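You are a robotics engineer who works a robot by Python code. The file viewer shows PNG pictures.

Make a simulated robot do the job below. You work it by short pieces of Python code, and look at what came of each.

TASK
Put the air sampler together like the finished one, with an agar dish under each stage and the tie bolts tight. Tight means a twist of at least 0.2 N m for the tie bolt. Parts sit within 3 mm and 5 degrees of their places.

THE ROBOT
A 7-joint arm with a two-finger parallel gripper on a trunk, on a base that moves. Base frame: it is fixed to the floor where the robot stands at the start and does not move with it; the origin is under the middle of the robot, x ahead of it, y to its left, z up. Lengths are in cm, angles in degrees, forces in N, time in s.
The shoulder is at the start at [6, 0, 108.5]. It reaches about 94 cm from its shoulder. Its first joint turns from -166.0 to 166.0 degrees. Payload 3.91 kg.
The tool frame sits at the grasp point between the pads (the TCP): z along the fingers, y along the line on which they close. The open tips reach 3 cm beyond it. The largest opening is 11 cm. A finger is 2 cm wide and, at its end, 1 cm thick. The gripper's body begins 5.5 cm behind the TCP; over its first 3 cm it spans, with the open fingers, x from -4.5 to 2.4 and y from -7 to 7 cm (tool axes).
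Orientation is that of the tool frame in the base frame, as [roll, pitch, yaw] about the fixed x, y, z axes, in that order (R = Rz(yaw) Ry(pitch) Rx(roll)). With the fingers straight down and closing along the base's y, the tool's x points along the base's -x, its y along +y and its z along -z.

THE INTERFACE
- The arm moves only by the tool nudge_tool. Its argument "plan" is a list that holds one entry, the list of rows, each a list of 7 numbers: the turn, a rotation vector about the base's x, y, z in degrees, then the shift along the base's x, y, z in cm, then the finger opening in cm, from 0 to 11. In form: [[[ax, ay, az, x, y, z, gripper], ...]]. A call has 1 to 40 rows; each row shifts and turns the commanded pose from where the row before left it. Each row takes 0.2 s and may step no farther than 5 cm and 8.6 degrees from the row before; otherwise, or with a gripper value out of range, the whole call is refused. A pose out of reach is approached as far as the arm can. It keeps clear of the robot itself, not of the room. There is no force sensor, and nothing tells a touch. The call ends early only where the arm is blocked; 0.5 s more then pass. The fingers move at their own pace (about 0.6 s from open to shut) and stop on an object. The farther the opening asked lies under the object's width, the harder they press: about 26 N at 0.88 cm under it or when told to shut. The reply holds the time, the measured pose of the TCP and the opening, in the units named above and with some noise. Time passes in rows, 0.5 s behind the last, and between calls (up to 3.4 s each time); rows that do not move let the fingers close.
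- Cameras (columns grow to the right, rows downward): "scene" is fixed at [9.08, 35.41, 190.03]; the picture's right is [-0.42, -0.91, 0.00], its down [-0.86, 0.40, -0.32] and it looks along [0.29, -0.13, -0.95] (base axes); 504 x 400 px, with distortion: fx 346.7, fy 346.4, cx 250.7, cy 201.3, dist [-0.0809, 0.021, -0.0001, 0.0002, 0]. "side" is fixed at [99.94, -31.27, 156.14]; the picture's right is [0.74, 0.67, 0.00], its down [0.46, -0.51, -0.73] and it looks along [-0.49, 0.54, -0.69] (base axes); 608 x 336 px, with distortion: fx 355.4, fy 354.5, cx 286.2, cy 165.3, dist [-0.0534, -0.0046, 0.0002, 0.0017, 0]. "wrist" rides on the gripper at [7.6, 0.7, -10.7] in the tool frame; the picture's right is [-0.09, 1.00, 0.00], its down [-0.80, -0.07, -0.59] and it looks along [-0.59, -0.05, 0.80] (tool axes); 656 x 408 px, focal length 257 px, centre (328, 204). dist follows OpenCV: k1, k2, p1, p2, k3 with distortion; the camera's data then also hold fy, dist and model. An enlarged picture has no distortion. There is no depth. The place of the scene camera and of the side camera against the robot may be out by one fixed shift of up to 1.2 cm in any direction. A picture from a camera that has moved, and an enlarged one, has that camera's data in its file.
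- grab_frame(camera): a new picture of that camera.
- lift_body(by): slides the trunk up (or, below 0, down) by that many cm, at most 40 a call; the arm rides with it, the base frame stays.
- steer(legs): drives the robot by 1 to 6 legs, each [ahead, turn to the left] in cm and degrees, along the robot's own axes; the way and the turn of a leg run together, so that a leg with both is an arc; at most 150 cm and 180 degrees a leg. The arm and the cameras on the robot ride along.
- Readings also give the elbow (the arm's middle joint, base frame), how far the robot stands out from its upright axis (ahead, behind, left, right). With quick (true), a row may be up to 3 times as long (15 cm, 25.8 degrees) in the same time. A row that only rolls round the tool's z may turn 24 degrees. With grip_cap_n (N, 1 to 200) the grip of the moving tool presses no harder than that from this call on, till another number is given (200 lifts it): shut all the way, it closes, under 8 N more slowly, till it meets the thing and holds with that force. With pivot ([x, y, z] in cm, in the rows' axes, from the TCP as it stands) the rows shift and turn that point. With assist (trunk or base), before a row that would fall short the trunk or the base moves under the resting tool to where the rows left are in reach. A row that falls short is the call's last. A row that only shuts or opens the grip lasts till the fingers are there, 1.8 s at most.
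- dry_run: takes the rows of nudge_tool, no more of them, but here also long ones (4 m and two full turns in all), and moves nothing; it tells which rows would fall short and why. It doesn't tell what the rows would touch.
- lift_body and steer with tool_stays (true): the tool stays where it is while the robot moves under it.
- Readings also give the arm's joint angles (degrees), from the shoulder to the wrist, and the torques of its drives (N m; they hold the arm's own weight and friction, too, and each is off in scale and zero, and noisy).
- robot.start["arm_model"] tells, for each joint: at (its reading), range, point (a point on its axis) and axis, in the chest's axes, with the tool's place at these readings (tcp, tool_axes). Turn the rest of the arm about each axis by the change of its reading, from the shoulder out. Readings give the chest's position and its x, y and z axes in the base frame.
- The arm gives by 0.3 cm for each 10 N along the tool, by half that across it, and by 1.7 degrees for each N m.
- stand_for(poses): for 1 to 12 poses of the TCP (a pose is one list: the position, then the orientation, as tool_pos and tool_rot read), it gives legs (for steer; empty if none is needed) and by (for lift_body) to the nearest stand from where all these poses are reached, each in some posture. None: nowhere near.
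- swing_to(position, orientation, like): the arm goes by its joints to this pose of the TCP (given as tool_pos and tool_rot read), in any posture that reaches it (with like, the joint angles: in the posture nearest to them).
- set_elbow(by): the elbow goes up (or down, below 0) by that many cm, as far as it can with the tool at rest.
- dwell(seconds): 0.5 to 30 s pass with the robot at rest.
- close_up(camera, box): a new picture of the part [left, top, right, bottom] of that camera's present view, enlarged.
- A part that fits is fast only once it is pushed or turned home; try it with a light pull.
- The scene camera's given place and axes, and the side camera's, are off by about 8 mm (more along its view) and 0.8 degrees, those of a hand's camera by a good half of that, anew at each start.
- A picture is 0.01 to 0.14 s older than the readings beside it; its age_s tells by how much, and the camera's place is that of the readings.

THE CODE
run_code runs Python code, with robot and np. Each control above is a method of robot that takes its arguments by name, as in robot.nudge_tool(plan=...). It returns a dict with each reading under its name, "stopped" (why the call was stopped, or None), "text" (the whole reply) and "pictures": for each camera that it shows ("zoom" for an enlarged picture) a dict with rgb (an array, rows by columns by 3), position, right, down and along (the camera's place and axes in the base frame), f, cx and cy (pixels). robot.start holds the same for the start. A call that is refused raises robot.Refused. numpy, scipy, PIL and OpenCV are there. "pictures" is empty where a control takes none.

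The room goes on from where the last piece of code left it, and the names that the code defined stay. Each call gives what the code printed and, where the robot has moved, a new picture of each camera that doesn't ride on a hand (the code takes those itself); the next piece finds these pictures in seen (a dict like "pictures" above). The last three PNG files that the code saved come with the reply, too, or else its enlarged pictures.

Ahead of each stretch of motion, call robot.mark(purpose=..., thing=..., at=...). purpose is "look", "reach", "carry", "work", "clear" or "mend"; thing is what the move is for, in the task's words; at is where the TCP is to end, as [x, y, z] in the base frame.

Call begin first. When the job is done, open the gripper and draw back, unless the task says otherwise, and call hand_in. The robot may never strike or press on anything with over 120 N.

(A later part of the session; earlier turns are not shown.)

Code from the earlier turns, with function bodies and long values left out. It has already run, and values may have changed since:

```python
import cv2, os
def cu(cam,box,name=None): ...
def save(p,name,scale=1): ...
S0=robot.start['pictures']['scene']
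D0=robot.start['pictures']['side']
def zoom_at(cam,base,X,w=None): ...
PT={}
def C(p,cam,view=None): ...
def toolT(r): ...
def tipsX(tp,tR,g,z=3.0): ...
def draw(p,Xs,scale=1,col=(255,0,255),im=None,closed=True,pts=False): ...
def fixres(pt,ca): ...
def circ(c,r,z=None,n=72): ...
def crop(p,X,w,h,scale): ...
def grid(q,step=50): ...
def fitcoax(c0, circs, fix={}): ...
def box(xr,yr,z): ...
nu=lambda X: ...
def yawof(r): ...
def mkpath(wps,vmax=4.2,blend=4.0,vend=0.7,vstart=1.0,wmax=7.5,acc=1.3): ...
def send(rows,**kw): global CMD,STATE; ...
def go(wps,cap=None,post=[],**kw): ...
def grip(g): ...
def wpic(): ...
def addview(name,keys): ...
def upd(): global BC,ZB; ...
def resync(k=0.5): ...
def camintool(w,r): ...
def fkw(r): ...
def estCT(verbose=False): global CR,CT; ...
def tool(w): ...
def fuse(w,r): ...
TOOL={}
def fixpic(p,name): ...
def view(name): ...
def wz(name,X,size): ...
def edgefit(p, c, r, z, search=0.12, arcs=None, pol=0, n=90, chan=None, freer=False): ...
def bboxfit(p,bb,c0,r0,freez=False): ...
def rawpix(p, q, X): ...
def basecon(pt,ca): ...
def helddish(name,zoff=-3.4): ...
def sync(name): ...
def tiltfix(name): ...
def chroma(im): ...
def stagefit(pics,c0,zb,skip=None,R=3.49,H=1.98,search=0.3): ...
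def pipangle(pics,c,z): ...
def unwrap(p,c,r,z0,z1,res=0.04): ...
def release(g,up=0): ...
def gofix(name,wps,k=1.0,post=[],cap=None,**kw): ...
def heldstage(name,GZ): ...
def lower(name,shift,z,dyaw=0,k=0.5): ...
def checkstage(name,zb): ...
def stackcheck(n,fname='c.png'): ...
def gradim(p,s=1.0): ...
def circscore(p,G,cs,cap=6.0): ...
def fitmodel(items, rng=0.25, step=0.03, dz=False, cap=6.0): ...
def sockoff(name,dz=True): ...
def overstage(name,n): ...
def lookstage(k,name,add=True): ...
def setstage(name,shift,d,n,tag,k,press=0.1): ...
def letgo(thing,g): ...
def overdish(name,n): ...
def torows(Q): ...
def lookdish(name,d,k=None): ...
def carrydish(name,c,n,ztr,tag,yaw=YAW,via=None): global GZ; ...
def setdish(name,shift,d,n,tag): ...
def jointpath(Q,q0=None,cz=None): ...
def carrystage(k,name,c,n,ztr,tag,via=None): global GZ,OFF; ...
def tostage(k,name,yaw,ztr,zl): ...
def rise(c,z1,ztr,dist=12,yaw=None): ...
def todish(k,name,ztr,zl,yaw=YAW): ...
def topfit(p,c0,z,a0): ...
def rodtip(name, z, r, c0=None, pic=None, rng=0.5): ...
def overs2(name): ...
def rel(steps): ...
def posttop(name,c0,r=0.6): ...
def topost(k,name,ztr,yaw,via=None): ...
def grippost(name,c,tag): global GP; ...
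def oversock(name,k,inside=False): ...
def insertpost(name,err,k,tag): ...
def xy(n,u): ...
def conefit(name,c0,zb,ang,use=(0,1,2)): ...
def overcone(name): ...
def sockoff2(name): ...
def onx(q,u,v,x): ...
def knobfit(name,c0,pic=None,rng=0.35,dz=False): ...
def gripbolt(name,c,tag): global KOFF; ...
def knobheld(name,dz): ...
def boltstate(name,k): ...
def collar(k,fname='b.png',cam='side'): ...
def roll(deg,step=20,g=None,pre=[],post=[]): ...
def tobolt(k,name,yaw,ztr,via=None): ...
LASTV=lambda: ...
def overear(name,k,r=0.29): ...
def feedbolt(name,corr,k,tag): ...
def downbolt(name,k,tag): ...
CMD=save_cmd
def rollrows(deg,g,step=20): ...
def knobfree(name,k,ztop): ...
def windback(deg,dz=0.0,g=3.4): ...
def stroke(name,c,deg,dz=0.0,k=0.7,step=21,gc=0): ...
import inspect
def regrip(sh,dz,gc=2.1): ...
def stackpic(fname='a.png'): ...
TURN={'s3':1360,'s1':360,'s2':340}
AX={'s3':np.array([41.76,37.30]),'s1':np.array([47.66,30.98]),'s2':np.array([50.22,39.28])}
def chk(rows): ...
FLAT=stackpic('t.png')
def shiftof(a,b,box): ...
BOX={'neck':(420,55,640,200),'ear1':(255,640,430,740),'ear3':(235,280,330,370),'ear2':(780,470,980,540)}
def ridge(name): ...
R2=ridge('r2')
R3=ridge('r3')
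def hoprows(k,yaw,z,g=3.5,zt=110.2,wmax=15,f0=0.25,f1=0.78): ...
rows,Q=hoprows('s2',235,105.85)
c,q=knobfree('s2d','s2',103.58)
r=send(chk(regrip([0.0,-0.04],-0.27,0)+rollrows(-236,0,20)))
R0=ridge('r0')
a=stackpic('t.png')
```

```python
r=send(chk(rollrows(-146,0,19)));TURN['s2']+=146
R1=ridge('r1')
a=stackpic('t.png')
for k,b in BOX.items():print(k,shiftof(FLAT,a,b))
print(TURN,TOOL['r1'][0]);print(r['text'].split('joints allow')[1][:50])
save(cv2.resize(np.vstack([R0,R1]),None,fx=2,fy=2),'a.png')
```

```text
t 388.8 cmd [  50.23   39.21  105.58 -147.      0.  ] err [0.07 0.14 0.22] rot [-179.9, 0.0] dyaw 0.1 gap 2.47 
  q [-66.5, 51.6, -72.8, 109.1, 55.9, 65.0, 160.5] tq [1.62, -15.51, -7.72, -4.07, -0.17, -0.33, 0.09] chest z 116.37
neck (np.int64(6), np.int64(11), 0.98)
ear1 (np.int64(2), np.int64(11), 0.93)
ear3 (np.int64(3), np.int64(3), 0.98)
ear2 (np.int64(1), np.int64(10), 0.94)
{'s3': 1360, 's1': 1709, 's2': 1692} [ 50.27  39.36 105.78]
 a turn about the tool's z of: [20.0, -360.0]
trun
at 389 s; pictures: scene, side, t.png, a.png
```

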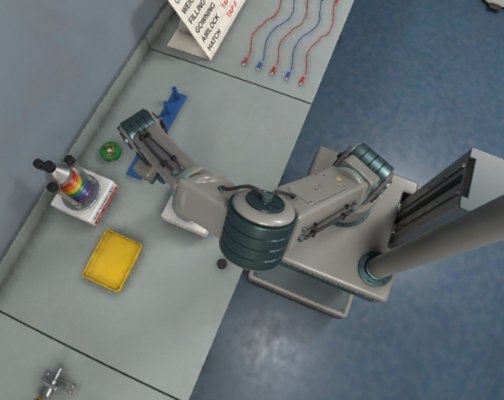

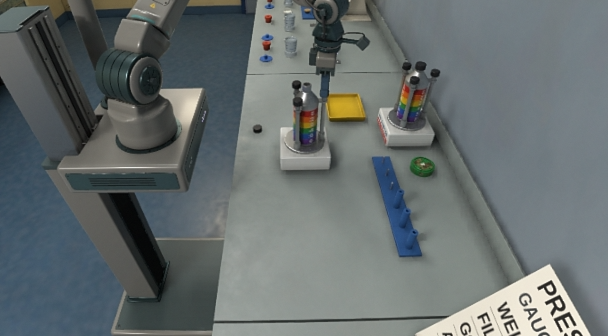

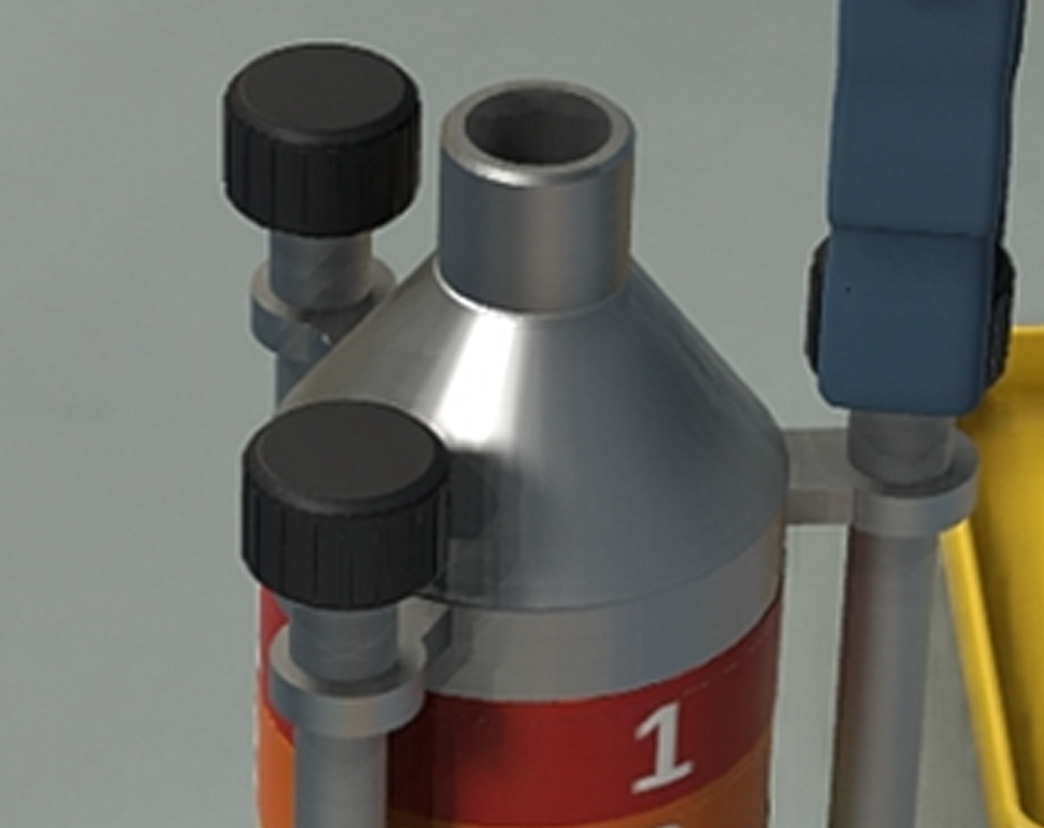

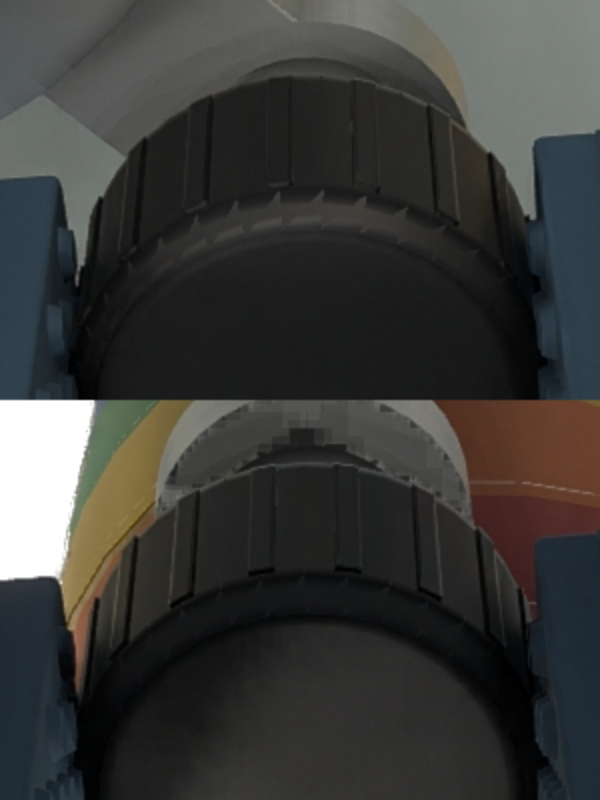

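```python
r=send(chk(rollrows(-11,0,8)))
R2=ridge('r2')
print(TOOL['r2'][0]);print(r['text'].split('joints allow')[1][:50])
save(cv2.resize(np.vstack([R1,R2]),None,fx=2,fy=2),'a.png')
g=collar('s2')
```

```text
t 389.7 cmd [  50.23   39.21  105.58 -158.      0.  ] err [0.05 0.12 0.19] rot [-179.8, -0.1] dyaw 0.6 gap 2.46 
  q [-67.0, 52.9, -74.2, 109.3, 57.4, 66.1, 169.8] tq [0.52, -16.47, -8.2, -3.33, -0.05, -0.23, 0.29] chest z 116.36
[ 50.26  39.33 105.72]
 a turn about the tool's z of: [10.0, -360.0]
trun
collar gap 0.87 [0.16 0.1 ]
at 390 s; pictures: scene, side, a.png, b.png
```

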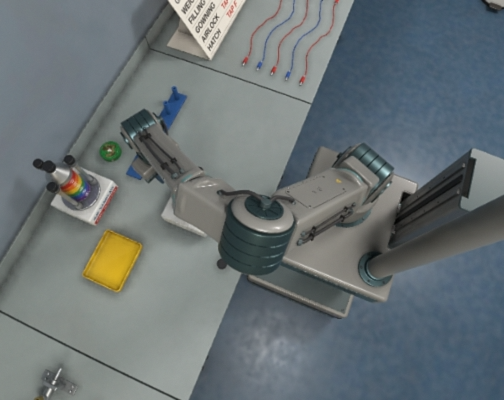

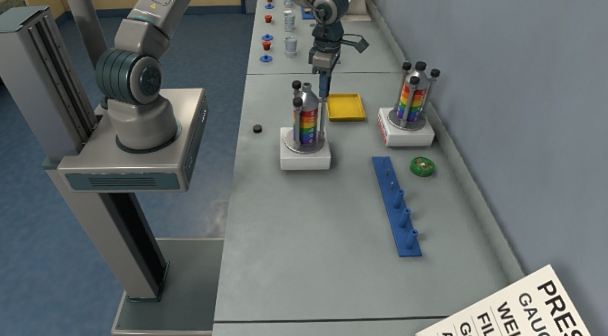

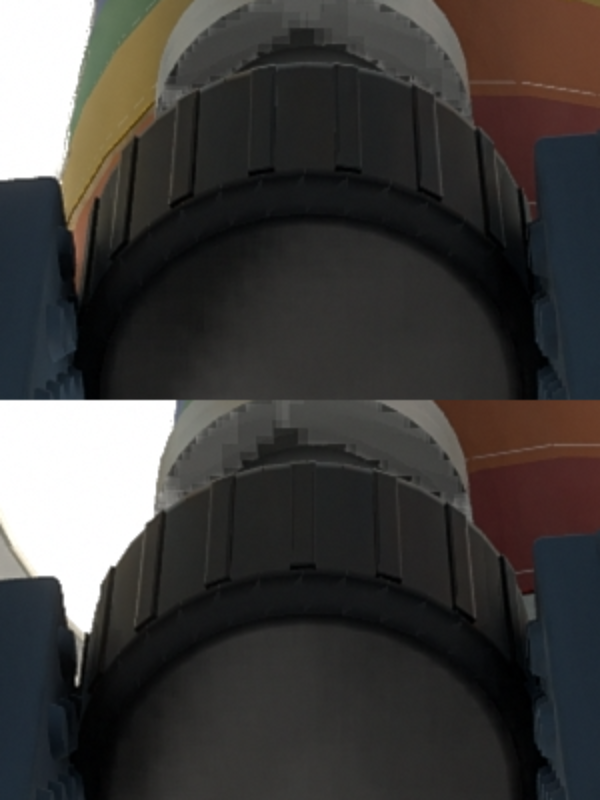

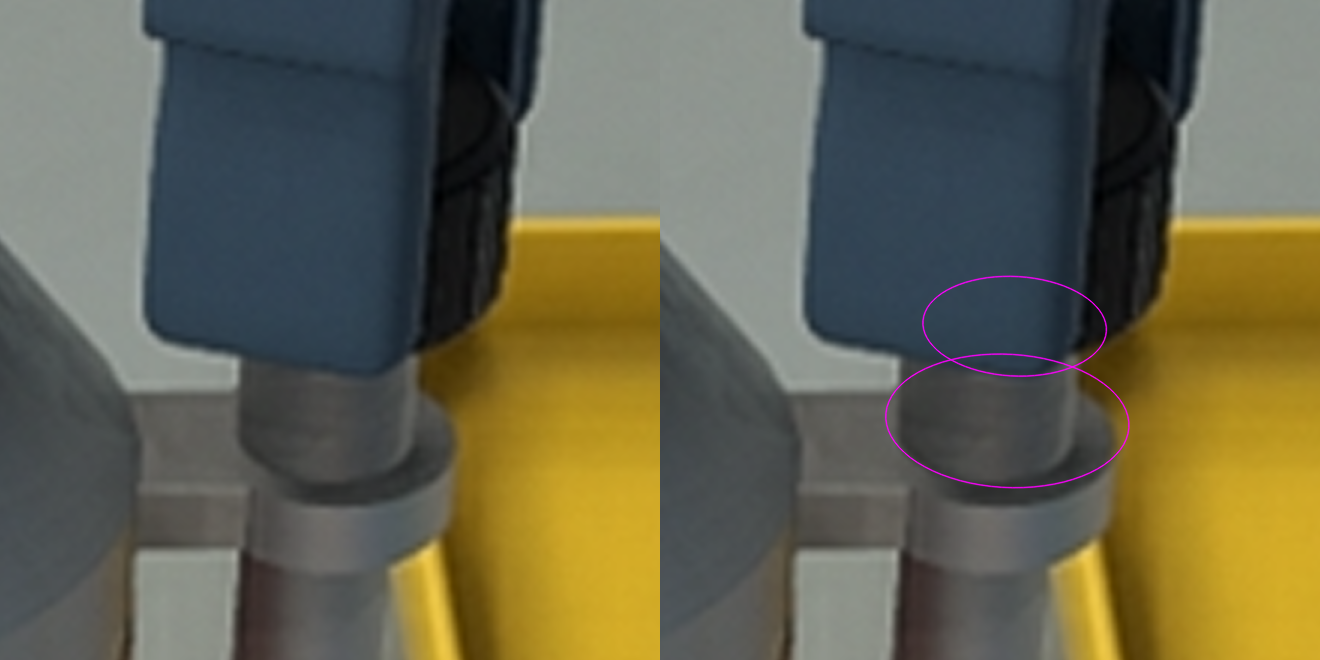

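```python
rows,Q=hoprows('s3',247,105.85)
print(len(rows));chk(rows)
robot.mark(purpose='reach',thing='tie bolt (left)',at=[*AX['s3'],105.85])
r=send(rows,quick=True);print(r['text'].split('joints allow')[1][:50])
c,q=knobfree('s3d','s3',103.58)
print(TOOL['s3d'][0])
save(draw(q,[circ(c[:2],1.3,103.48),circ(c[:2],1.3,102.16)]),'a.png')
a=stackpic('t.png')
BOX.update({'knob1':(235,385,455,610),'knob2':(800,190,1018,410),'knob3':(215,35,425,240)})
A2=a
for k,b in BOX.items():print(k,shiftof(FLAT,a,b))
```

```text
31
t 396.6 cmd [ 41.76  37.3  105.85 247.     3.5 ] err [-0.06  0.08  0.  ] rot [-179.9, 0.1] dyaw 0.1 gap 3.44 
  q [-15.3, 20.5, 11.7, 119.8, -6.1, 40.3, -173.7] tq [-0.09, -15.07, -0.36, -6.47, -0.02, 0.0, 0.06] chest z 116.29
 a turn about the tool's z of: [360.0, -50.0]
trun
knob [ 41.73  37.34 103.58] 0.98 in tool [-0.07  0.1   2.29]
[ 41.67  37.45 105.87]
neck (np.int64(12), np.int64(13), 0.56)
ear1 (np.int64(3), np.int64(11), 0.92)
ear3 (np.int64(3), np.int64(3), 0.98)
ear2 (np.int64(1), np.int64(10), 0.93)
knob1 (np.int64(0), np.int64(25), 0.95)
knob2 (np.int64(0), np.int64(17), 0.41)
knob3 (np.int64(1), np.int64(23), 0.35)
at 397 s; pictures: scene, side, a.png, t.png
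```

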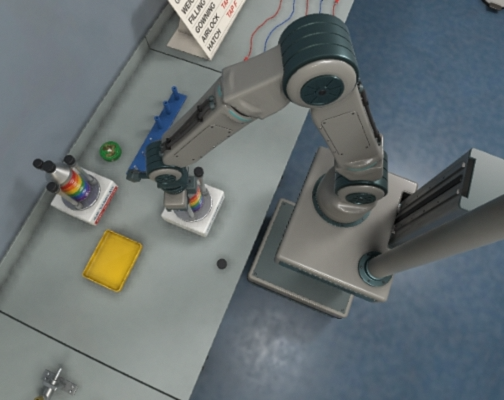

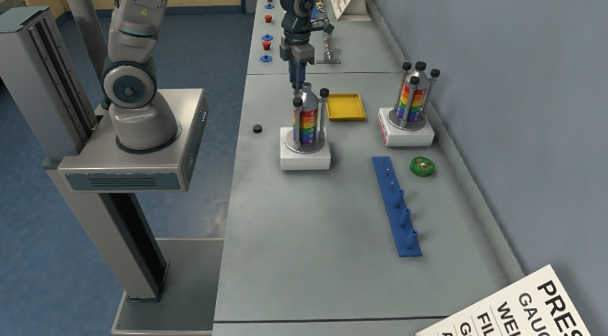

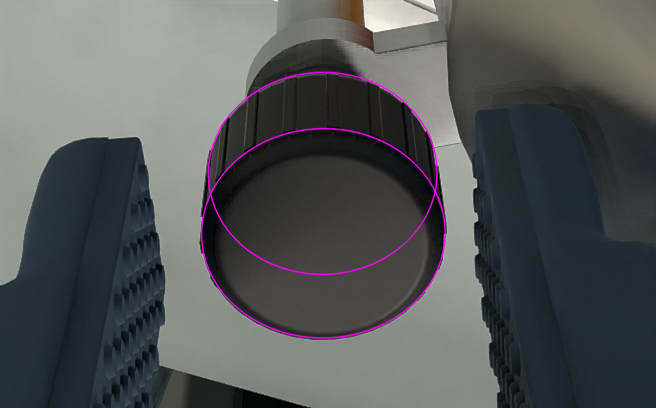

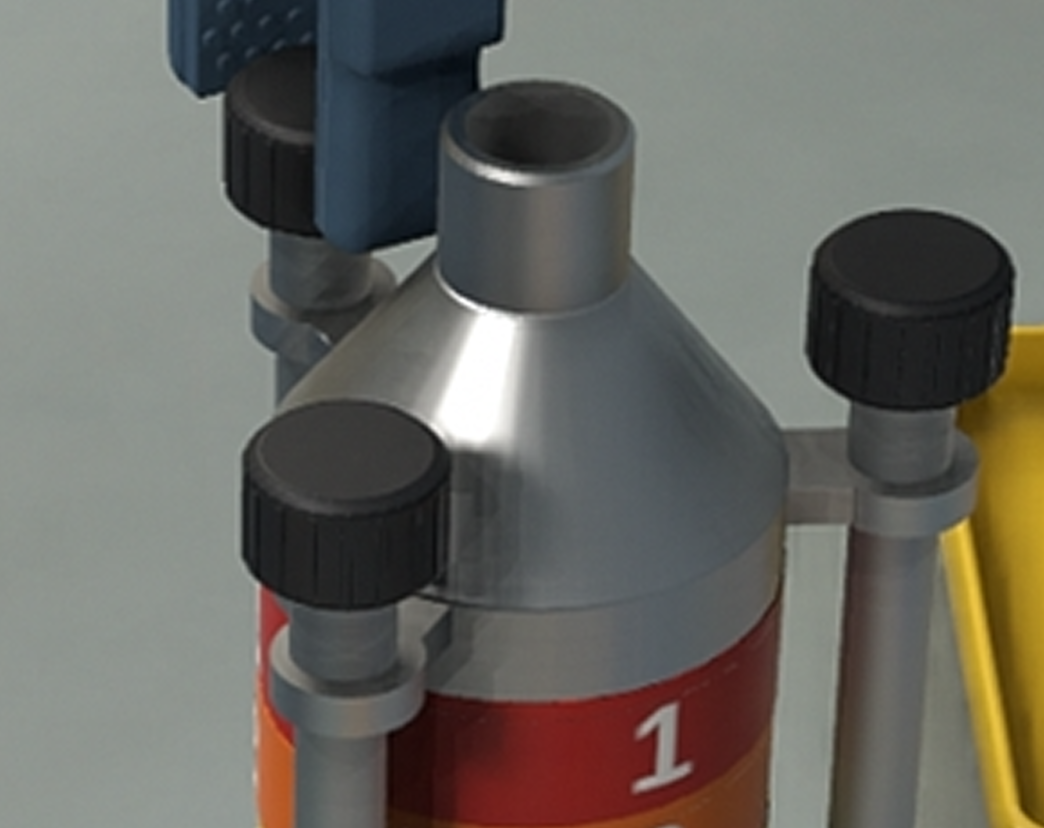

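```python
robot.mark(purpose='work',thing='tie bolt (left)',at=[*AX['s3'],105.55])
r=send(chk(regrip([0.05,-0.06],-0.27,0)+rollrows(-270,0,20)));TURN['s3']+=270
R0=ridge('r0')
r=send(chk(rollrows(-56,0,12)));TURN['s3']+=56
R1=ridge('r1')
a=stackpic('t.png')
for k,b in BOX.items():print(k,shiftof(FLAT,a,b))
print(TURN,TOOL['r0'][0],TOOL['r1'][0])
save(cv2.resize(np.vstack([np.asarray(q['rgb']).astype(np.uint8)[30:230,180:480],R0,R1]),None,fx=2,fy=2),'a.png')
```

```text
t 401.3 cmd [ 41.81  37.24 105.58 -23.     0.  ] err [-0.03  0.07 -0.07] rot [179.9, 0.2] dyaw 0.0 gap 2.48 
  q [-58.3, 25.2, -39.6, 120.3, 23.8, 42.1, 68.8] tq [-0.4, -14.75, -3.38, -5.8, 0.03, 0.63, 0.2] chest z 116.34
t 402.9 cmd [ 41.81  37.24 105.58 -79.     0.  ] err [-0.13  0.08  0.04] rot [179.8, 0.0] dyaw 0.2 gap 2.49 
  q [-68.8, 30.3, -53.6, 120.2, 34.2, 46.0, 115.5] tq [0.35, -13.62, -4.69, -5.77, 0.19, 0.21, 0.24] chest z 116.3
neck (np.int64(4), np.int64(11), 0.53)
ear1 (np.int64(3), np.int64(10), 0.92)
ear3 (np.int64(3), np.int64(7), 0.98)
ear2 (np.int64(1), np.int64(9), 0.93)
knob1 (np.int64(0), np.int64(25), 0.97)
knob2 (np.int64(0), np.int64(18), 0.41)
knob3 (np.int64(-1), np.int64(5), 0.49)
{'s3': 1686, 's1': 1709, 's2': 1692} [ 41.79  37.28 105.45] [ 41.72  37.28 105.53]
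at 403 s; pictures: scene, side, t.png, a.png
```

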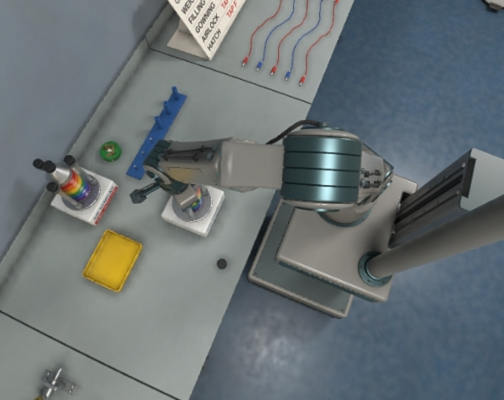

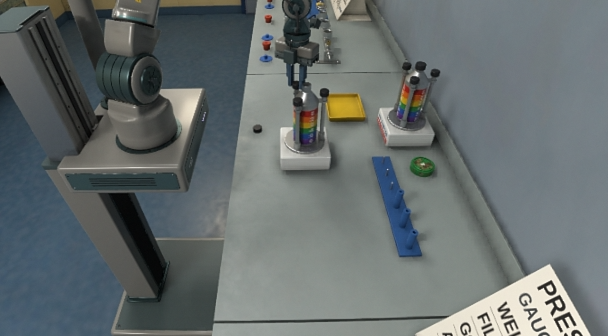

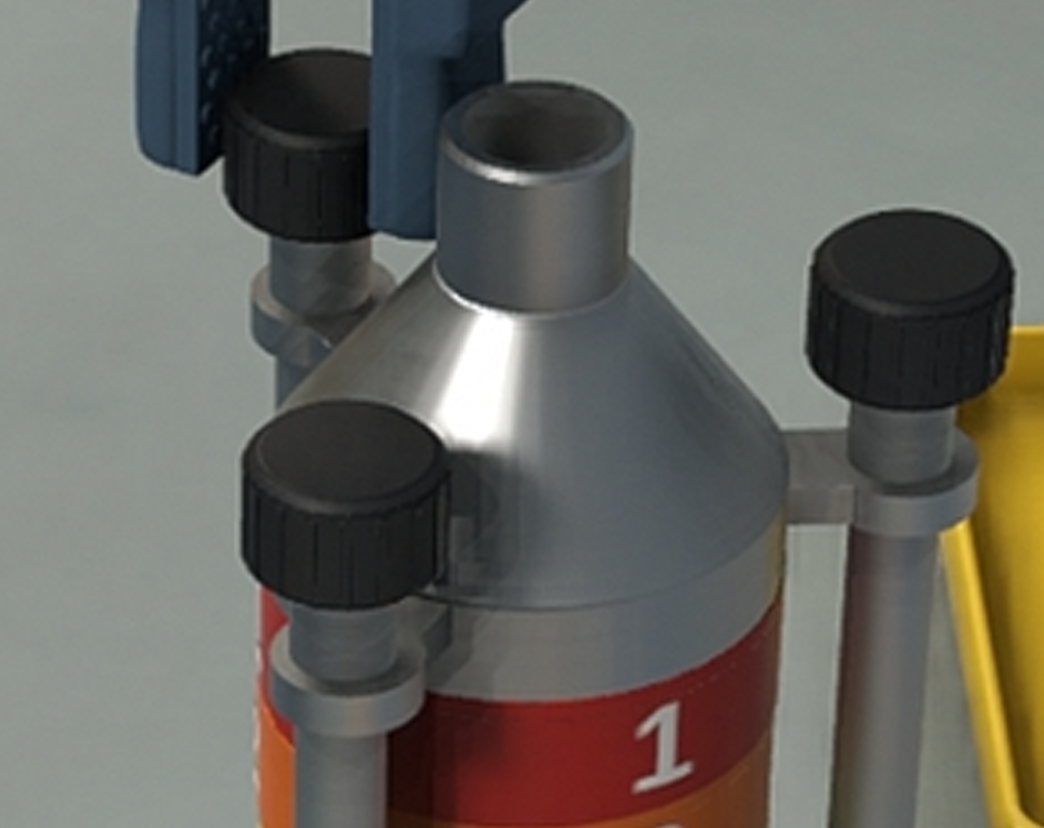

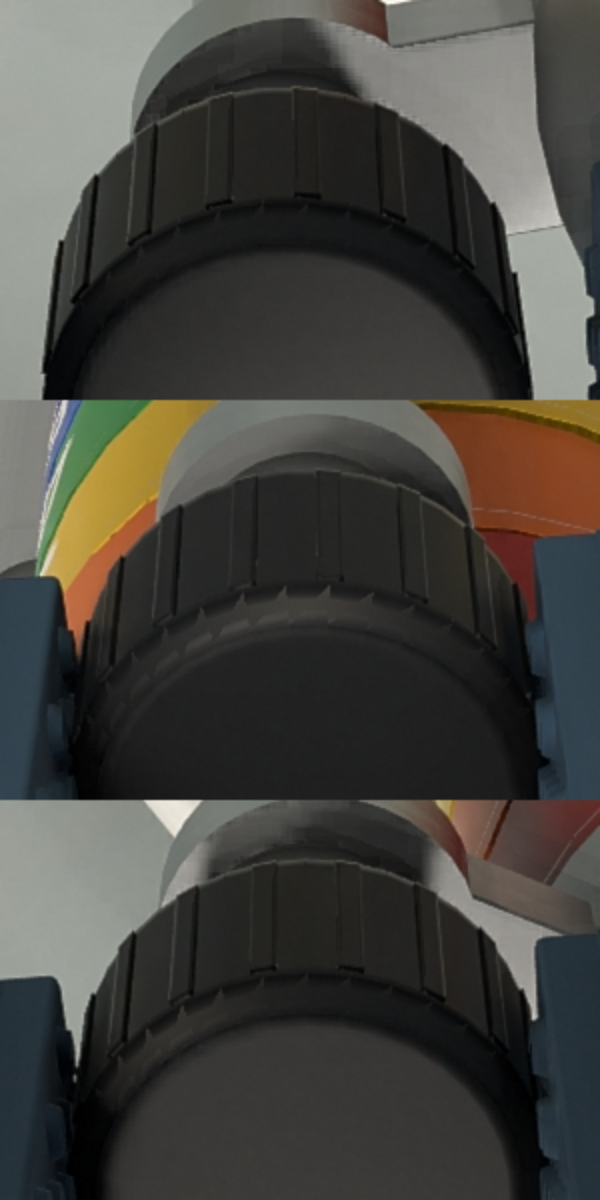

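```python
r=send(chk(rollrows(-11,0,5)))
R2=ridge('r2')
print(TOOL['r2'][0])
save(cv2.resize(np.vstack([R1,R2]),None,fx=2,fy=2),'a.png')
```

```text
t 403.9 cmd [ 41.81  37.24 105.58 -90.     0.  ] err [-0.07  0.12  0.  ] rot [179.9, 0.0] dyaw 0.2 gap 2.49 
  q [-70.4, 31.6, -55.9, 120.1, 36.2, 47.1, 124.5] tq [-0.11, -13.97, -4.91, -5.76, 0.3, 0.32, 0.31] chest z 116.3
[ 41.74  37.34 105.54]
at 404 s; pictures: scene, side, a.png
```

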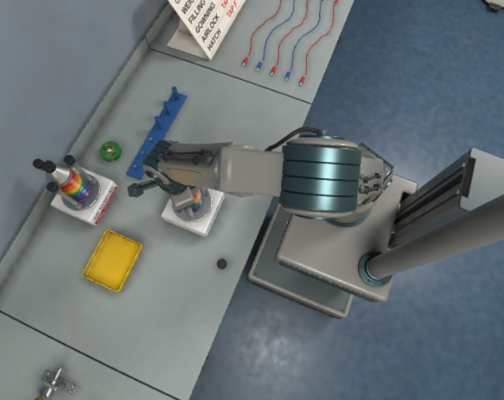

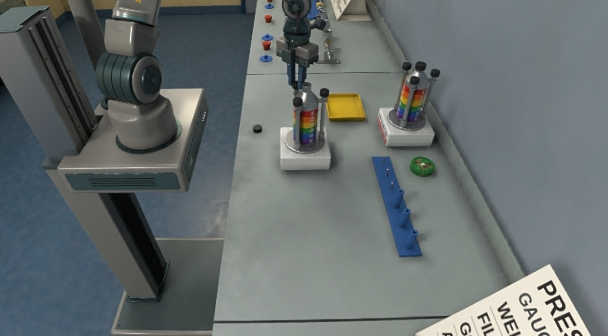

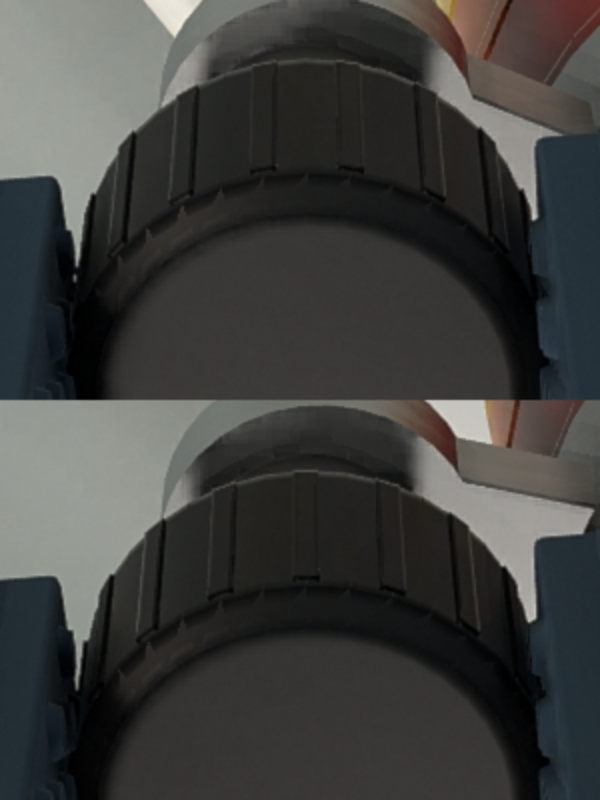

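```python
rows,Q=hoprows('s1',120,105.75,wmax=13)
print(len(rows));chk(rows)
robot.mark(purpose='reach',thing='tie bolt (right)',at=[*AX['s1'],105.75])
r=send(rows,quick=True);print(r['text'].split('joints allow')[1][:50])
c,q=knobfree('s1d','s1',103.48)
print(TOOL['s1d'][0])
save(draw(q,[circ(c[:2],1.3,103.38),circ(c[:2],1.3,102.06)]),'a.png')
```

```text
21
t 408.7 cmd [ 47.65  30.94 105.75 120.     3.5 ] err [-0.08  0.04  0.03] rot [179.9, -0.1] dyaw 0.1 gap 3.48 
  q [-29.7, 17.7, -18.1, 125.2, 8.6, 38.3, -72.0] tq [0.27, -14.0, -1.53, -5.9, -0.16, -0.01, 0.03] chest z 116.32
 a turn about the tool's z of: [300.0, -170.0]
tru
knob [ 47.58  31.02 103.48] 0.87 in tool [-0.02 -0.1   2.25]
[ 47.51  30.96 105.73]
at 409 s; pictures: scene, side, a.png
```

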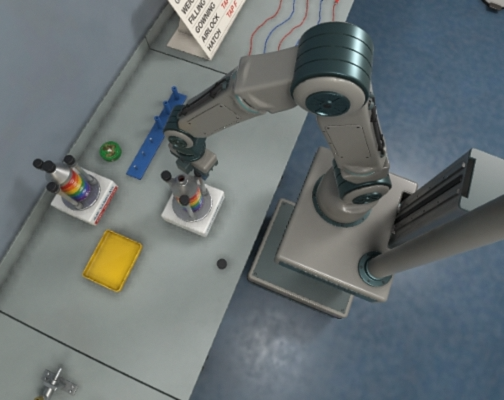

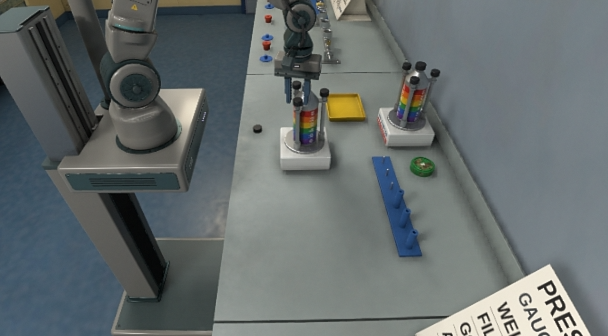

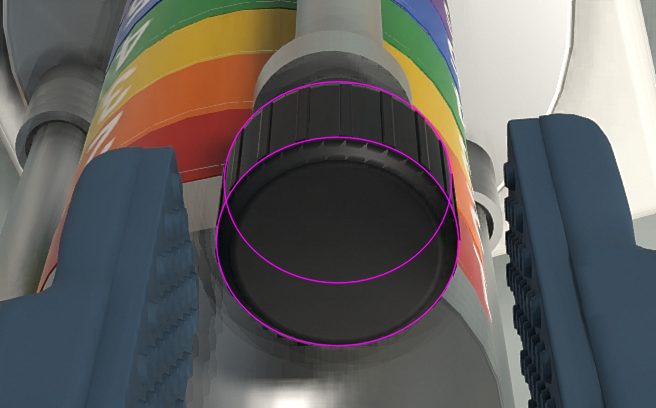

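```python
robot.mark(purpose='work',thing='tie bolt (right)',at=[*AX['s1'],105.45])
r=send(chk(regrip([0.08,0.03],-0.3,0)+rollrows(-34,0,8)))
R0=ridge('r0')
print(TOOL['r0'][0])
save(cv2.resize(np.vstack([np.asarray(q['rgb']).astype(np.uint8)[30:230,180:480],R0]),None,fx=2,fy=2),'a.png')
```

```text
t 411.5 cmd [ 47.73  30.97 105.45  86.     0.  ] err [-0.06 -0.02  0.03] rot [179.8, -0.2] dyaw 0.1 gap 2.46 
  q [-34.8, 18.9, -24.3, 125.1, 12.5, 38.5, -41.9] tq [0.75, -13.73, -3.05, -6.4, -0.07, -0.26, 0.18] chest z 116.32
[ 47.62  30.96 105.51]
at 411 s; pictures: scene, side, a.png
```

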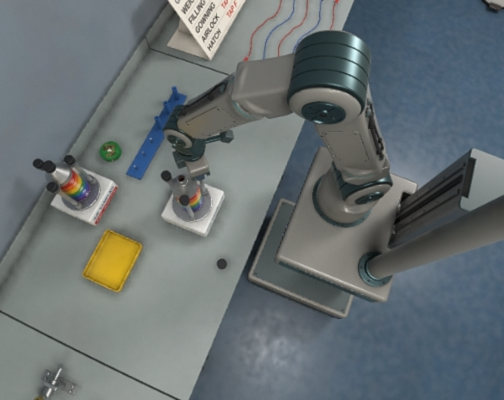

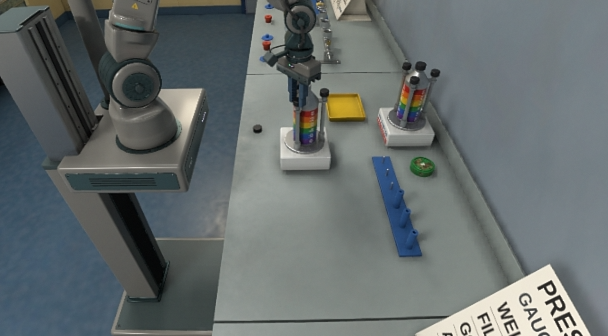

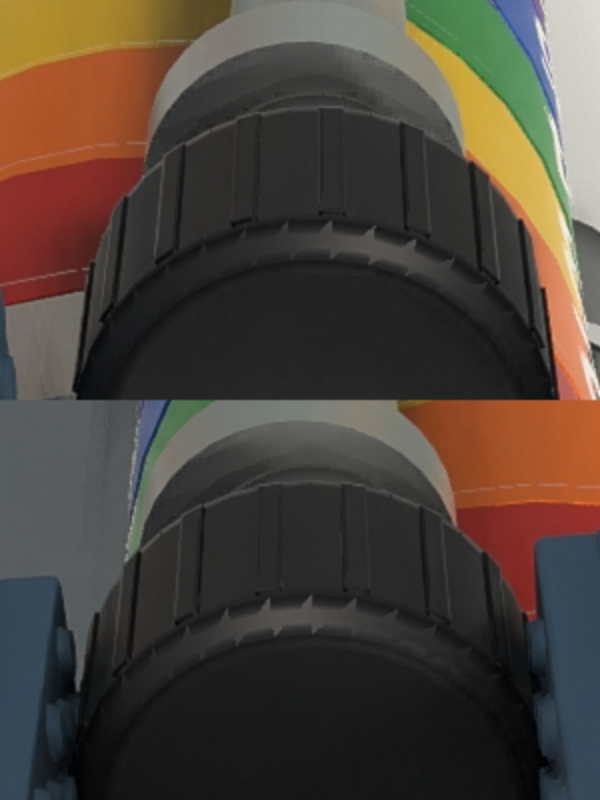

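```python
r=send(chk(rollrows(-11,0,5)))
R1=ridge('r1')
print(TOOL['r1'][0])
save(cv2.resize(np.vstack([R0,R1]),None,fx=2,fy=2),'a.png')
```

```text
t 412.6 cmd [ 47.73  30.97 105.45  75.     0.  ] err [ 0.   -0.   -0.08] rot [179.9, -0.2] dyaw 0.4 gap 2.46 
  q [-36.7, 19.1, -26.4, 125.1, 13.6, 38.5, -32.1] tq [-0.02, -13.08, -2.58, -6.06, 0.27, 0.17, 0.32] chest z 116.32
[ 47.66  31.01 105.49]
at 413 s; pictures: scene, side, a.png
```

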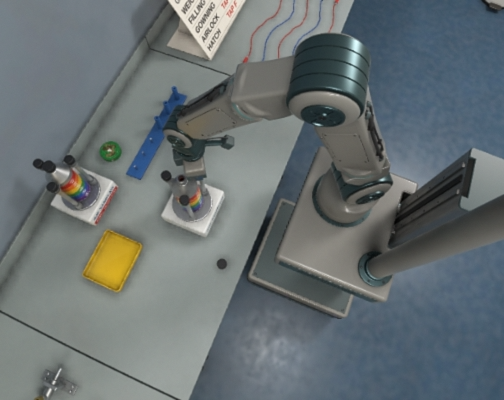

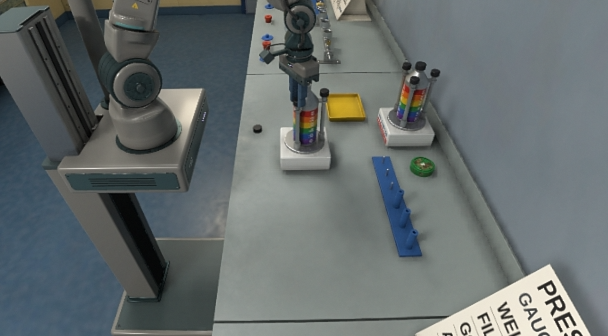

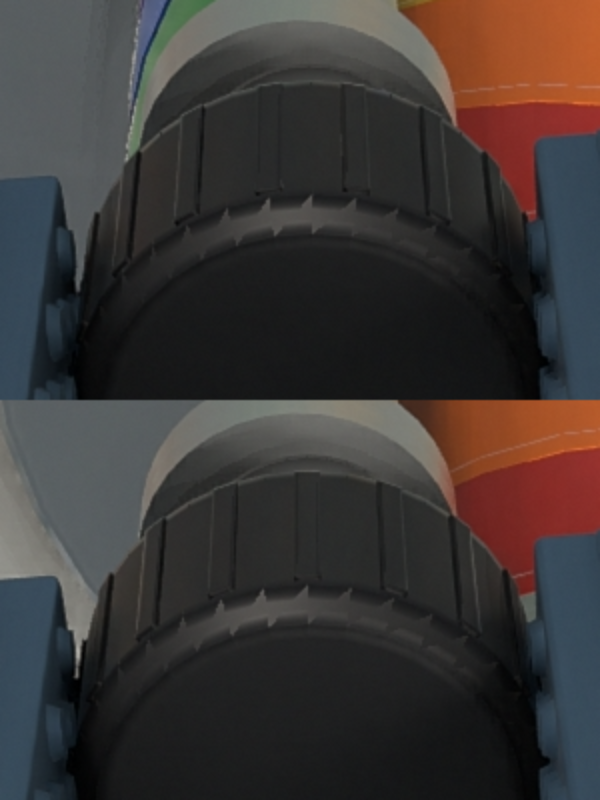

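```python
print(PT['cap'],{k:v for k,v in PT.items() if k not in('cap',)}.keys())
cp=np.r_[PT['cap'][:2],81.2]
qs=C(zoom_at('side',D0,cp),'side');qc=C(zoom_at('scene',S0,cp),'scene')
A=crop(qs,cp-[0,0,.6],110,110,4);B=crop(qc,cp-[0,0,.6],110,110,4)
cs=[circ(cp[:2],1.55,81.2),circ(cp[:2],1.55,79.85)]
m=cu('side',[390,50,450,90]) if True else None
print(type(m))
save(np.hstack([A['rgb'],draw(A,cs),draw(B,cs)]),'a.png')
save(np.asarray(m['rgb']),'b.png')
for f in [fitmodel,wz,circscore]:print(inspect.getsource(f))
```

```text
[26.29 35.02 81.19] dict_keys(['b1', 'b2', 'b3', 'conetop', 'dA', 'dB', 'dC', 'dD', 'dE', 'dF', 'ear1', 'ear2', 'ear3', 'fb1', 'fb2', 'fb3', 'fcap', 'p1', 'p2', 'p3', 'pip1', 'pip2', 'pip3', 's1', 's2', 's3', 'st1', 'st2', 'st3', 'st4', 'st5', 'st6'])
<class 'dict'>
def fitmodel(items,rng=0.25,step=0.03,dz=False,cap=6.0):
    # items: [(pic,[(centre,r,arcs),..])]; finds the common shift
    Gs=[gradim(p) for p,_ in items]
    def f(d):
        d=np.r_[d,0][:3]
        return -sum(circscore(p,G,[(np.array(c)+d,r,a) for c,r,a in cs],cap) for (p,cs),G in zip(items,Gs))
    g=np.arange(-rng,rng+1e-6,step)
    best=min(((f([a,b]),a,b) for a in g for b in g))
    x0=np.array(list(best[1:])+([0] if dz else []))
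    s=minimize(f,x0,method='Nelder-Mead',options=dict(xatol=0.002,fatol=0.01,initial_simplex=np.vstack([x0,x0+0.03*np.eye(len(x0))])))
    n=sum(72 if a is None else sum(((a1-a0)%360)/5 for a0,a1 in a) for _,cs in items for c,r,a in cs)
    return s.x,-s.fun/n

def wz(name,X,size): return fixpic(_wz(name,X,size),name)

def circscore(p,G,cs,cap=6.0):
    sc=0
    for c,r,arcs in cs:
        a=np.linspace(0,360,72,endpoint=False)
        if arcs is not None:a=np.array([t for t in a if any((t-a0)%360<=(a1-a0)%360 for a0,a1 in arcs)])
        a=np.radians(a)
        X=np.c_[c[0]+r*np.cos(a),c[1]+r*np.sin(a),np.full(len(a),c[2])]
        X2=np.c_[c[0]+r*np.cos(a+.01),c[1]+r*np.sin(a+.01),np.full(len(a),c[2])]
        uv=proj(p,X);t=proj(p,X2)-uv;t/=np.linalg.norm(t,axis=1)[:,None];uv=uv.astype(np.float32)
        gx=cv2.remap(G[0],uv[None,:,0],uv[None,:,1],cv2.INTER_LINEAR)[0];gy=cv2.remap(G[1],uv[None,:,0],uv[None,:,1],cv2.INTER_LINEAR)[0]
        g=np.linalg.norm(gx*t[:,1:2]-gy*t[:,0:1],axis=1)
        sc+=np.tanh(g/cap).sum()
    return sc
at 413 s; pictures: a.png, b.png
```

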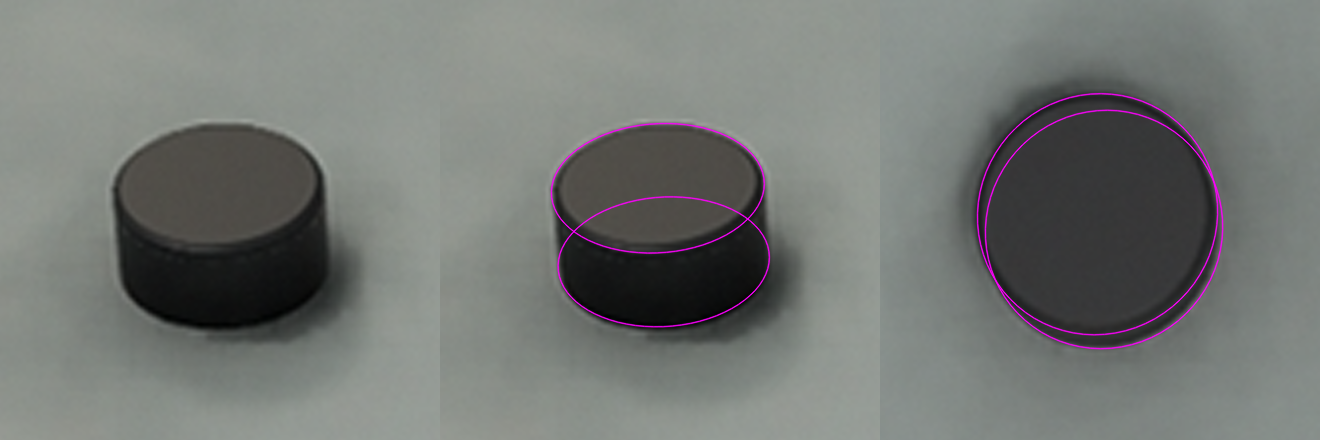

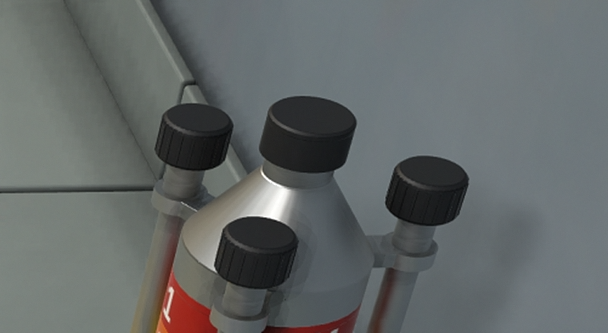

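```python
cx,cy=26.29,35.02
wps=[[CMD[0],CMD[1],111.5,70,3.8],[cx+1.0,cy-0.2,111.0,48,4.6],[cx,cy,92,42.8,4.6],[cx,cy,83.2,42.8,4.6]]
wps=[[CMD[0],CMD[1],111.0,72,3.6],[36.5,33.0,111.0,58,4.6],[cx,cy,97,42.8,4.6],[cx,cy,83.2,42.8,4.6]]
Q=mkpath(wps,vmax=4.0,blend=3.0,vend=0.6,vstart=0.8);Q[1:3,4]=3.0;Q[3:5,4]=3.6
print(np.round(Q,1))
rows=chk([grip(3.0)]+torows(Q))
robot.mark(purpose='reach',thing='cap',at=[cx,cy,83.2])
r=send(rows)
def capfit(name,c0,h=1.35,rng=0.3,rr=1.55):
    q=C(wz(name,c0-[0,0,0.7],5.5),'wrist',name)
    v=q['position']-c0;a0=np.degrees(np.arctan2(v[1],v[0]))
    cs=[(c0-[0,0,0.08],rr,[(a0+110,a0+250)]),(c0-[0,0,h-0.03],rr,[(a0-65,a0+65)])]
    e,sc=fitmodel([(q,cs)],rng=rng,step=0.035,cap=8)
    c=c0+np.r_[e,0]
    return c,sc,q,draw(q,[circ(c[:2],rr,c[2]-0.08),circ(c[:2],rr,c[2]-h+0.03)])
view('cap0');c,sc,q,im=capfit('cap0',np.array([cx,cy,81.2]))
tp,tR=TOOL['cap0'];print(c,sc,tp,tR.T@(c-tp));save(im,'a.png')
```

```text
[[ 47.7  31.  105.4  75.    0. ]
 [ 47.7  31.  106.2  74.6   3. ]
 [ 47.7  31.  107.8  73.7   3. ]
 [ 47.2  31.1 110.1  71.9   3.6]
 [ 44.5  31.5 111.   68.    3.6]
 [ 41.3  32.1 111.   63.9   4.2]
 [ 38.   32.7 110.9  59.9   4.5]
 [ 35.2  33.3 109.2  56.1   4.6]
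 [ 33.1  33.7 106.3  52.9   4.6]
 [ 31.   34.1 103.5  49.8   4.6]
 [ 28.9  34.5 100.6  46.7   4.6]
 [ 27.   34.9  97.5  43.8   4.6]
 [ 26.3  35.   93.9  42.8   4.6]
 [ 26.3  35.   90.6  42.8   4.6]
 [ 26.3  35.   87.9  42.8   4.6]
 [ 26.3  35.   85.9  42.8   4.6]
 [ 26.3  35.   84.5  42.8   4.6]
 [ 26.3  35.   83.8  42.8   4.6]
 [ 26.3  35.   83.2  42.8   4.6]]
t 417.0 cmd [26.29 35.02 83.2  42.8   4.6 ] err [-0.19  0.11 -0.1 ] rot [-179.9, 0.1] dyaw 0.0 gap 4.58 
  q [-48.9, 49.1, -2.1, 128.3, 30.0, 3.0, 17.3] tq [0.94, -18.02, -0.57, -1.97, -0.1, 0.01, 0.03] chest z 116.44
[26.2  34.98 81.2 ] 0.9379718906555268 [26.04 35.03 83.18] [-0.08 -0.14  1.98]
at 417 s; pictures: scene, side, a.png
```

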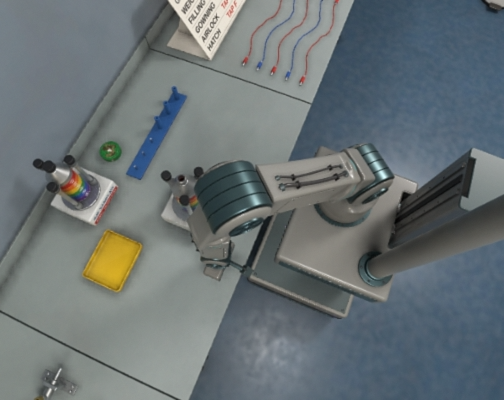

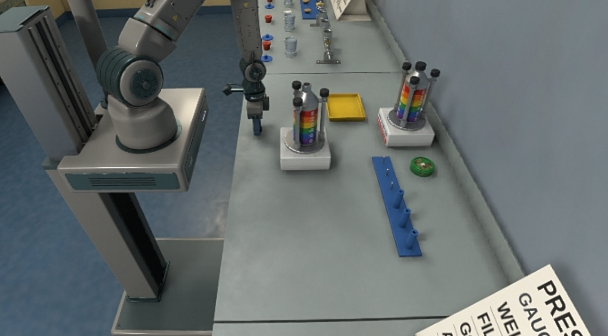

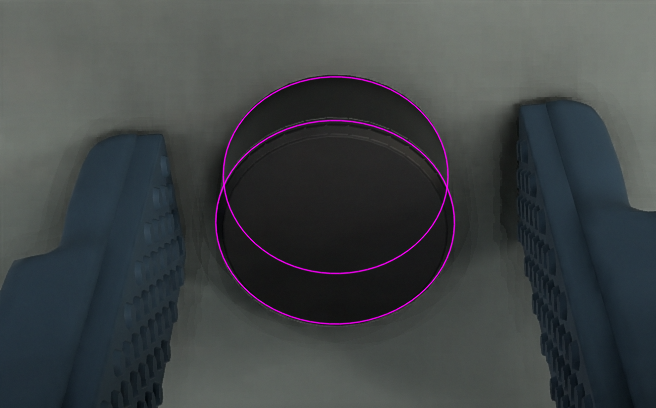

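```python
robot.mark(purpose='reach',thing='cap',at=[26.2,35.0,83.15])
r=send([[0,0,0,0.15,-0.05,0,3.7],grip(0),grip(0)])
view('cap1');tp,tR=TOOL['cap1'];c1,sc,q,im1=capfit('cap1',tp+tR@[0,0,tp[2]-81.2])
CO=tR.T@(c1-tp);print('held',c1,sc,tp,CO)
assert 2.7<r['finger_gap']<3.2
nx,ny=46.60,35.85
robot.mark(purpose='carry',thing='cap',at=[nx,ny,110.0])
sync('cap1')
wps=[[CMD[0],CMD[1],97],[36.0,35.4,112.0],[nx,ny,112.0],[nx,ny,110.0]]
Q=mkpath(wps,vmax=4.0,blend=3.0,vend=0.6,vstart=0.8);print(np.round(Q,1))
r=send(chk(torows(Q)))
view('cap2');tp,tR=TOOL['cap2'];c2,sc,q,im2=capfit('cap2',tp+tR@CO)
print('held',c2,sc,tp,tR.T@(c2-tp))
q=C(wz('cap2',np.array([nx,ny,106.0]),8),'wrist','cap2')
save(np.hstack([im1,im2]),'a.png');save(q['rgb'],'b.png')
a=C(zoom_at('side',D0,[nx,ny,106]),'side');save(crop(a,[nx,ny,106],150,150,5)['rgb'],'t.png')
```

```text
t 417.9 cmd [26.44 34.97 83.2  42.8   0.  ] err [-0.13  0.17 -0.16] rot [-179.9, 0.1] dyaw -0.1 gap 2.96 
  q [-48.6, 49.1, -2.0, 128.3, 29.9, 2.9, 17.1] tq [0.05, -18.6, -1.1, -1.91, -0.07, 0.12, 0.03] chest z 116.44
held [26.21 35.1  81.2 ] 0.9280881058717146 [26.18 35.07 83.15] [-0.04  0.    1.95]
[[ 26.2  35.1  83.1  42.8   0. ]
 [ 26.2  35.1  83.9  42.8   0. ]
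 [ 26.2  35.1  85.6  42.8   0. ]
 [ 26.2  35.1  88.2  42.8   0. ]
 [ 26.2  35.1  91.9  42.8   0. ]
 [ 26.3  35.1  95.8  42.8   0. ]
 [ 27.8  35.1  99.4  42.8   0. ]
 [ 29.9  35.2 102.7  42.8   0. ]
 [ 32.1  35.3 106.   42.8   0. ]
 [ 34.3  35.3 109.3  42.8   0. ]
 [ 37.2  35.5 111.7  42.8   0. ]
 [ 40.4  35.6 112.   42.8   0. ]
 [ 43.   35.7 112.   42.8   0. ]
 [ 45.1  35.8 111.9  42.8   0. ]
 [ 46.3  35.8 111.2  42.8   0. ]
 [ 46.6  35.8 110.6  42.8   0. ]
 [ 46.6  35.8 110.   42.8   0. ]]
t 421.6 cmd [ 46.6   35.85 110.    42.8    0.  ] err [ 0.2  -0.12  0.12] rot [-179.9, -0.1] dyaw -0.1 gap 2.96 
  q [-46.7, 19.6, -33.9, 116.2, 14.5, 48.3, 4.4] tq [-0.05, -14.39, -2.52, -7.04, -0.18, 0.17, 0.07] chest z 116.42
held [ 46.76  35.67 108.17] 0.7575347688377592 [ 46.74  35.64 110.12] [-0.04  0.01  1.95]
at 422 s; pictures: scene, side, a.png, b.png, t.png
```

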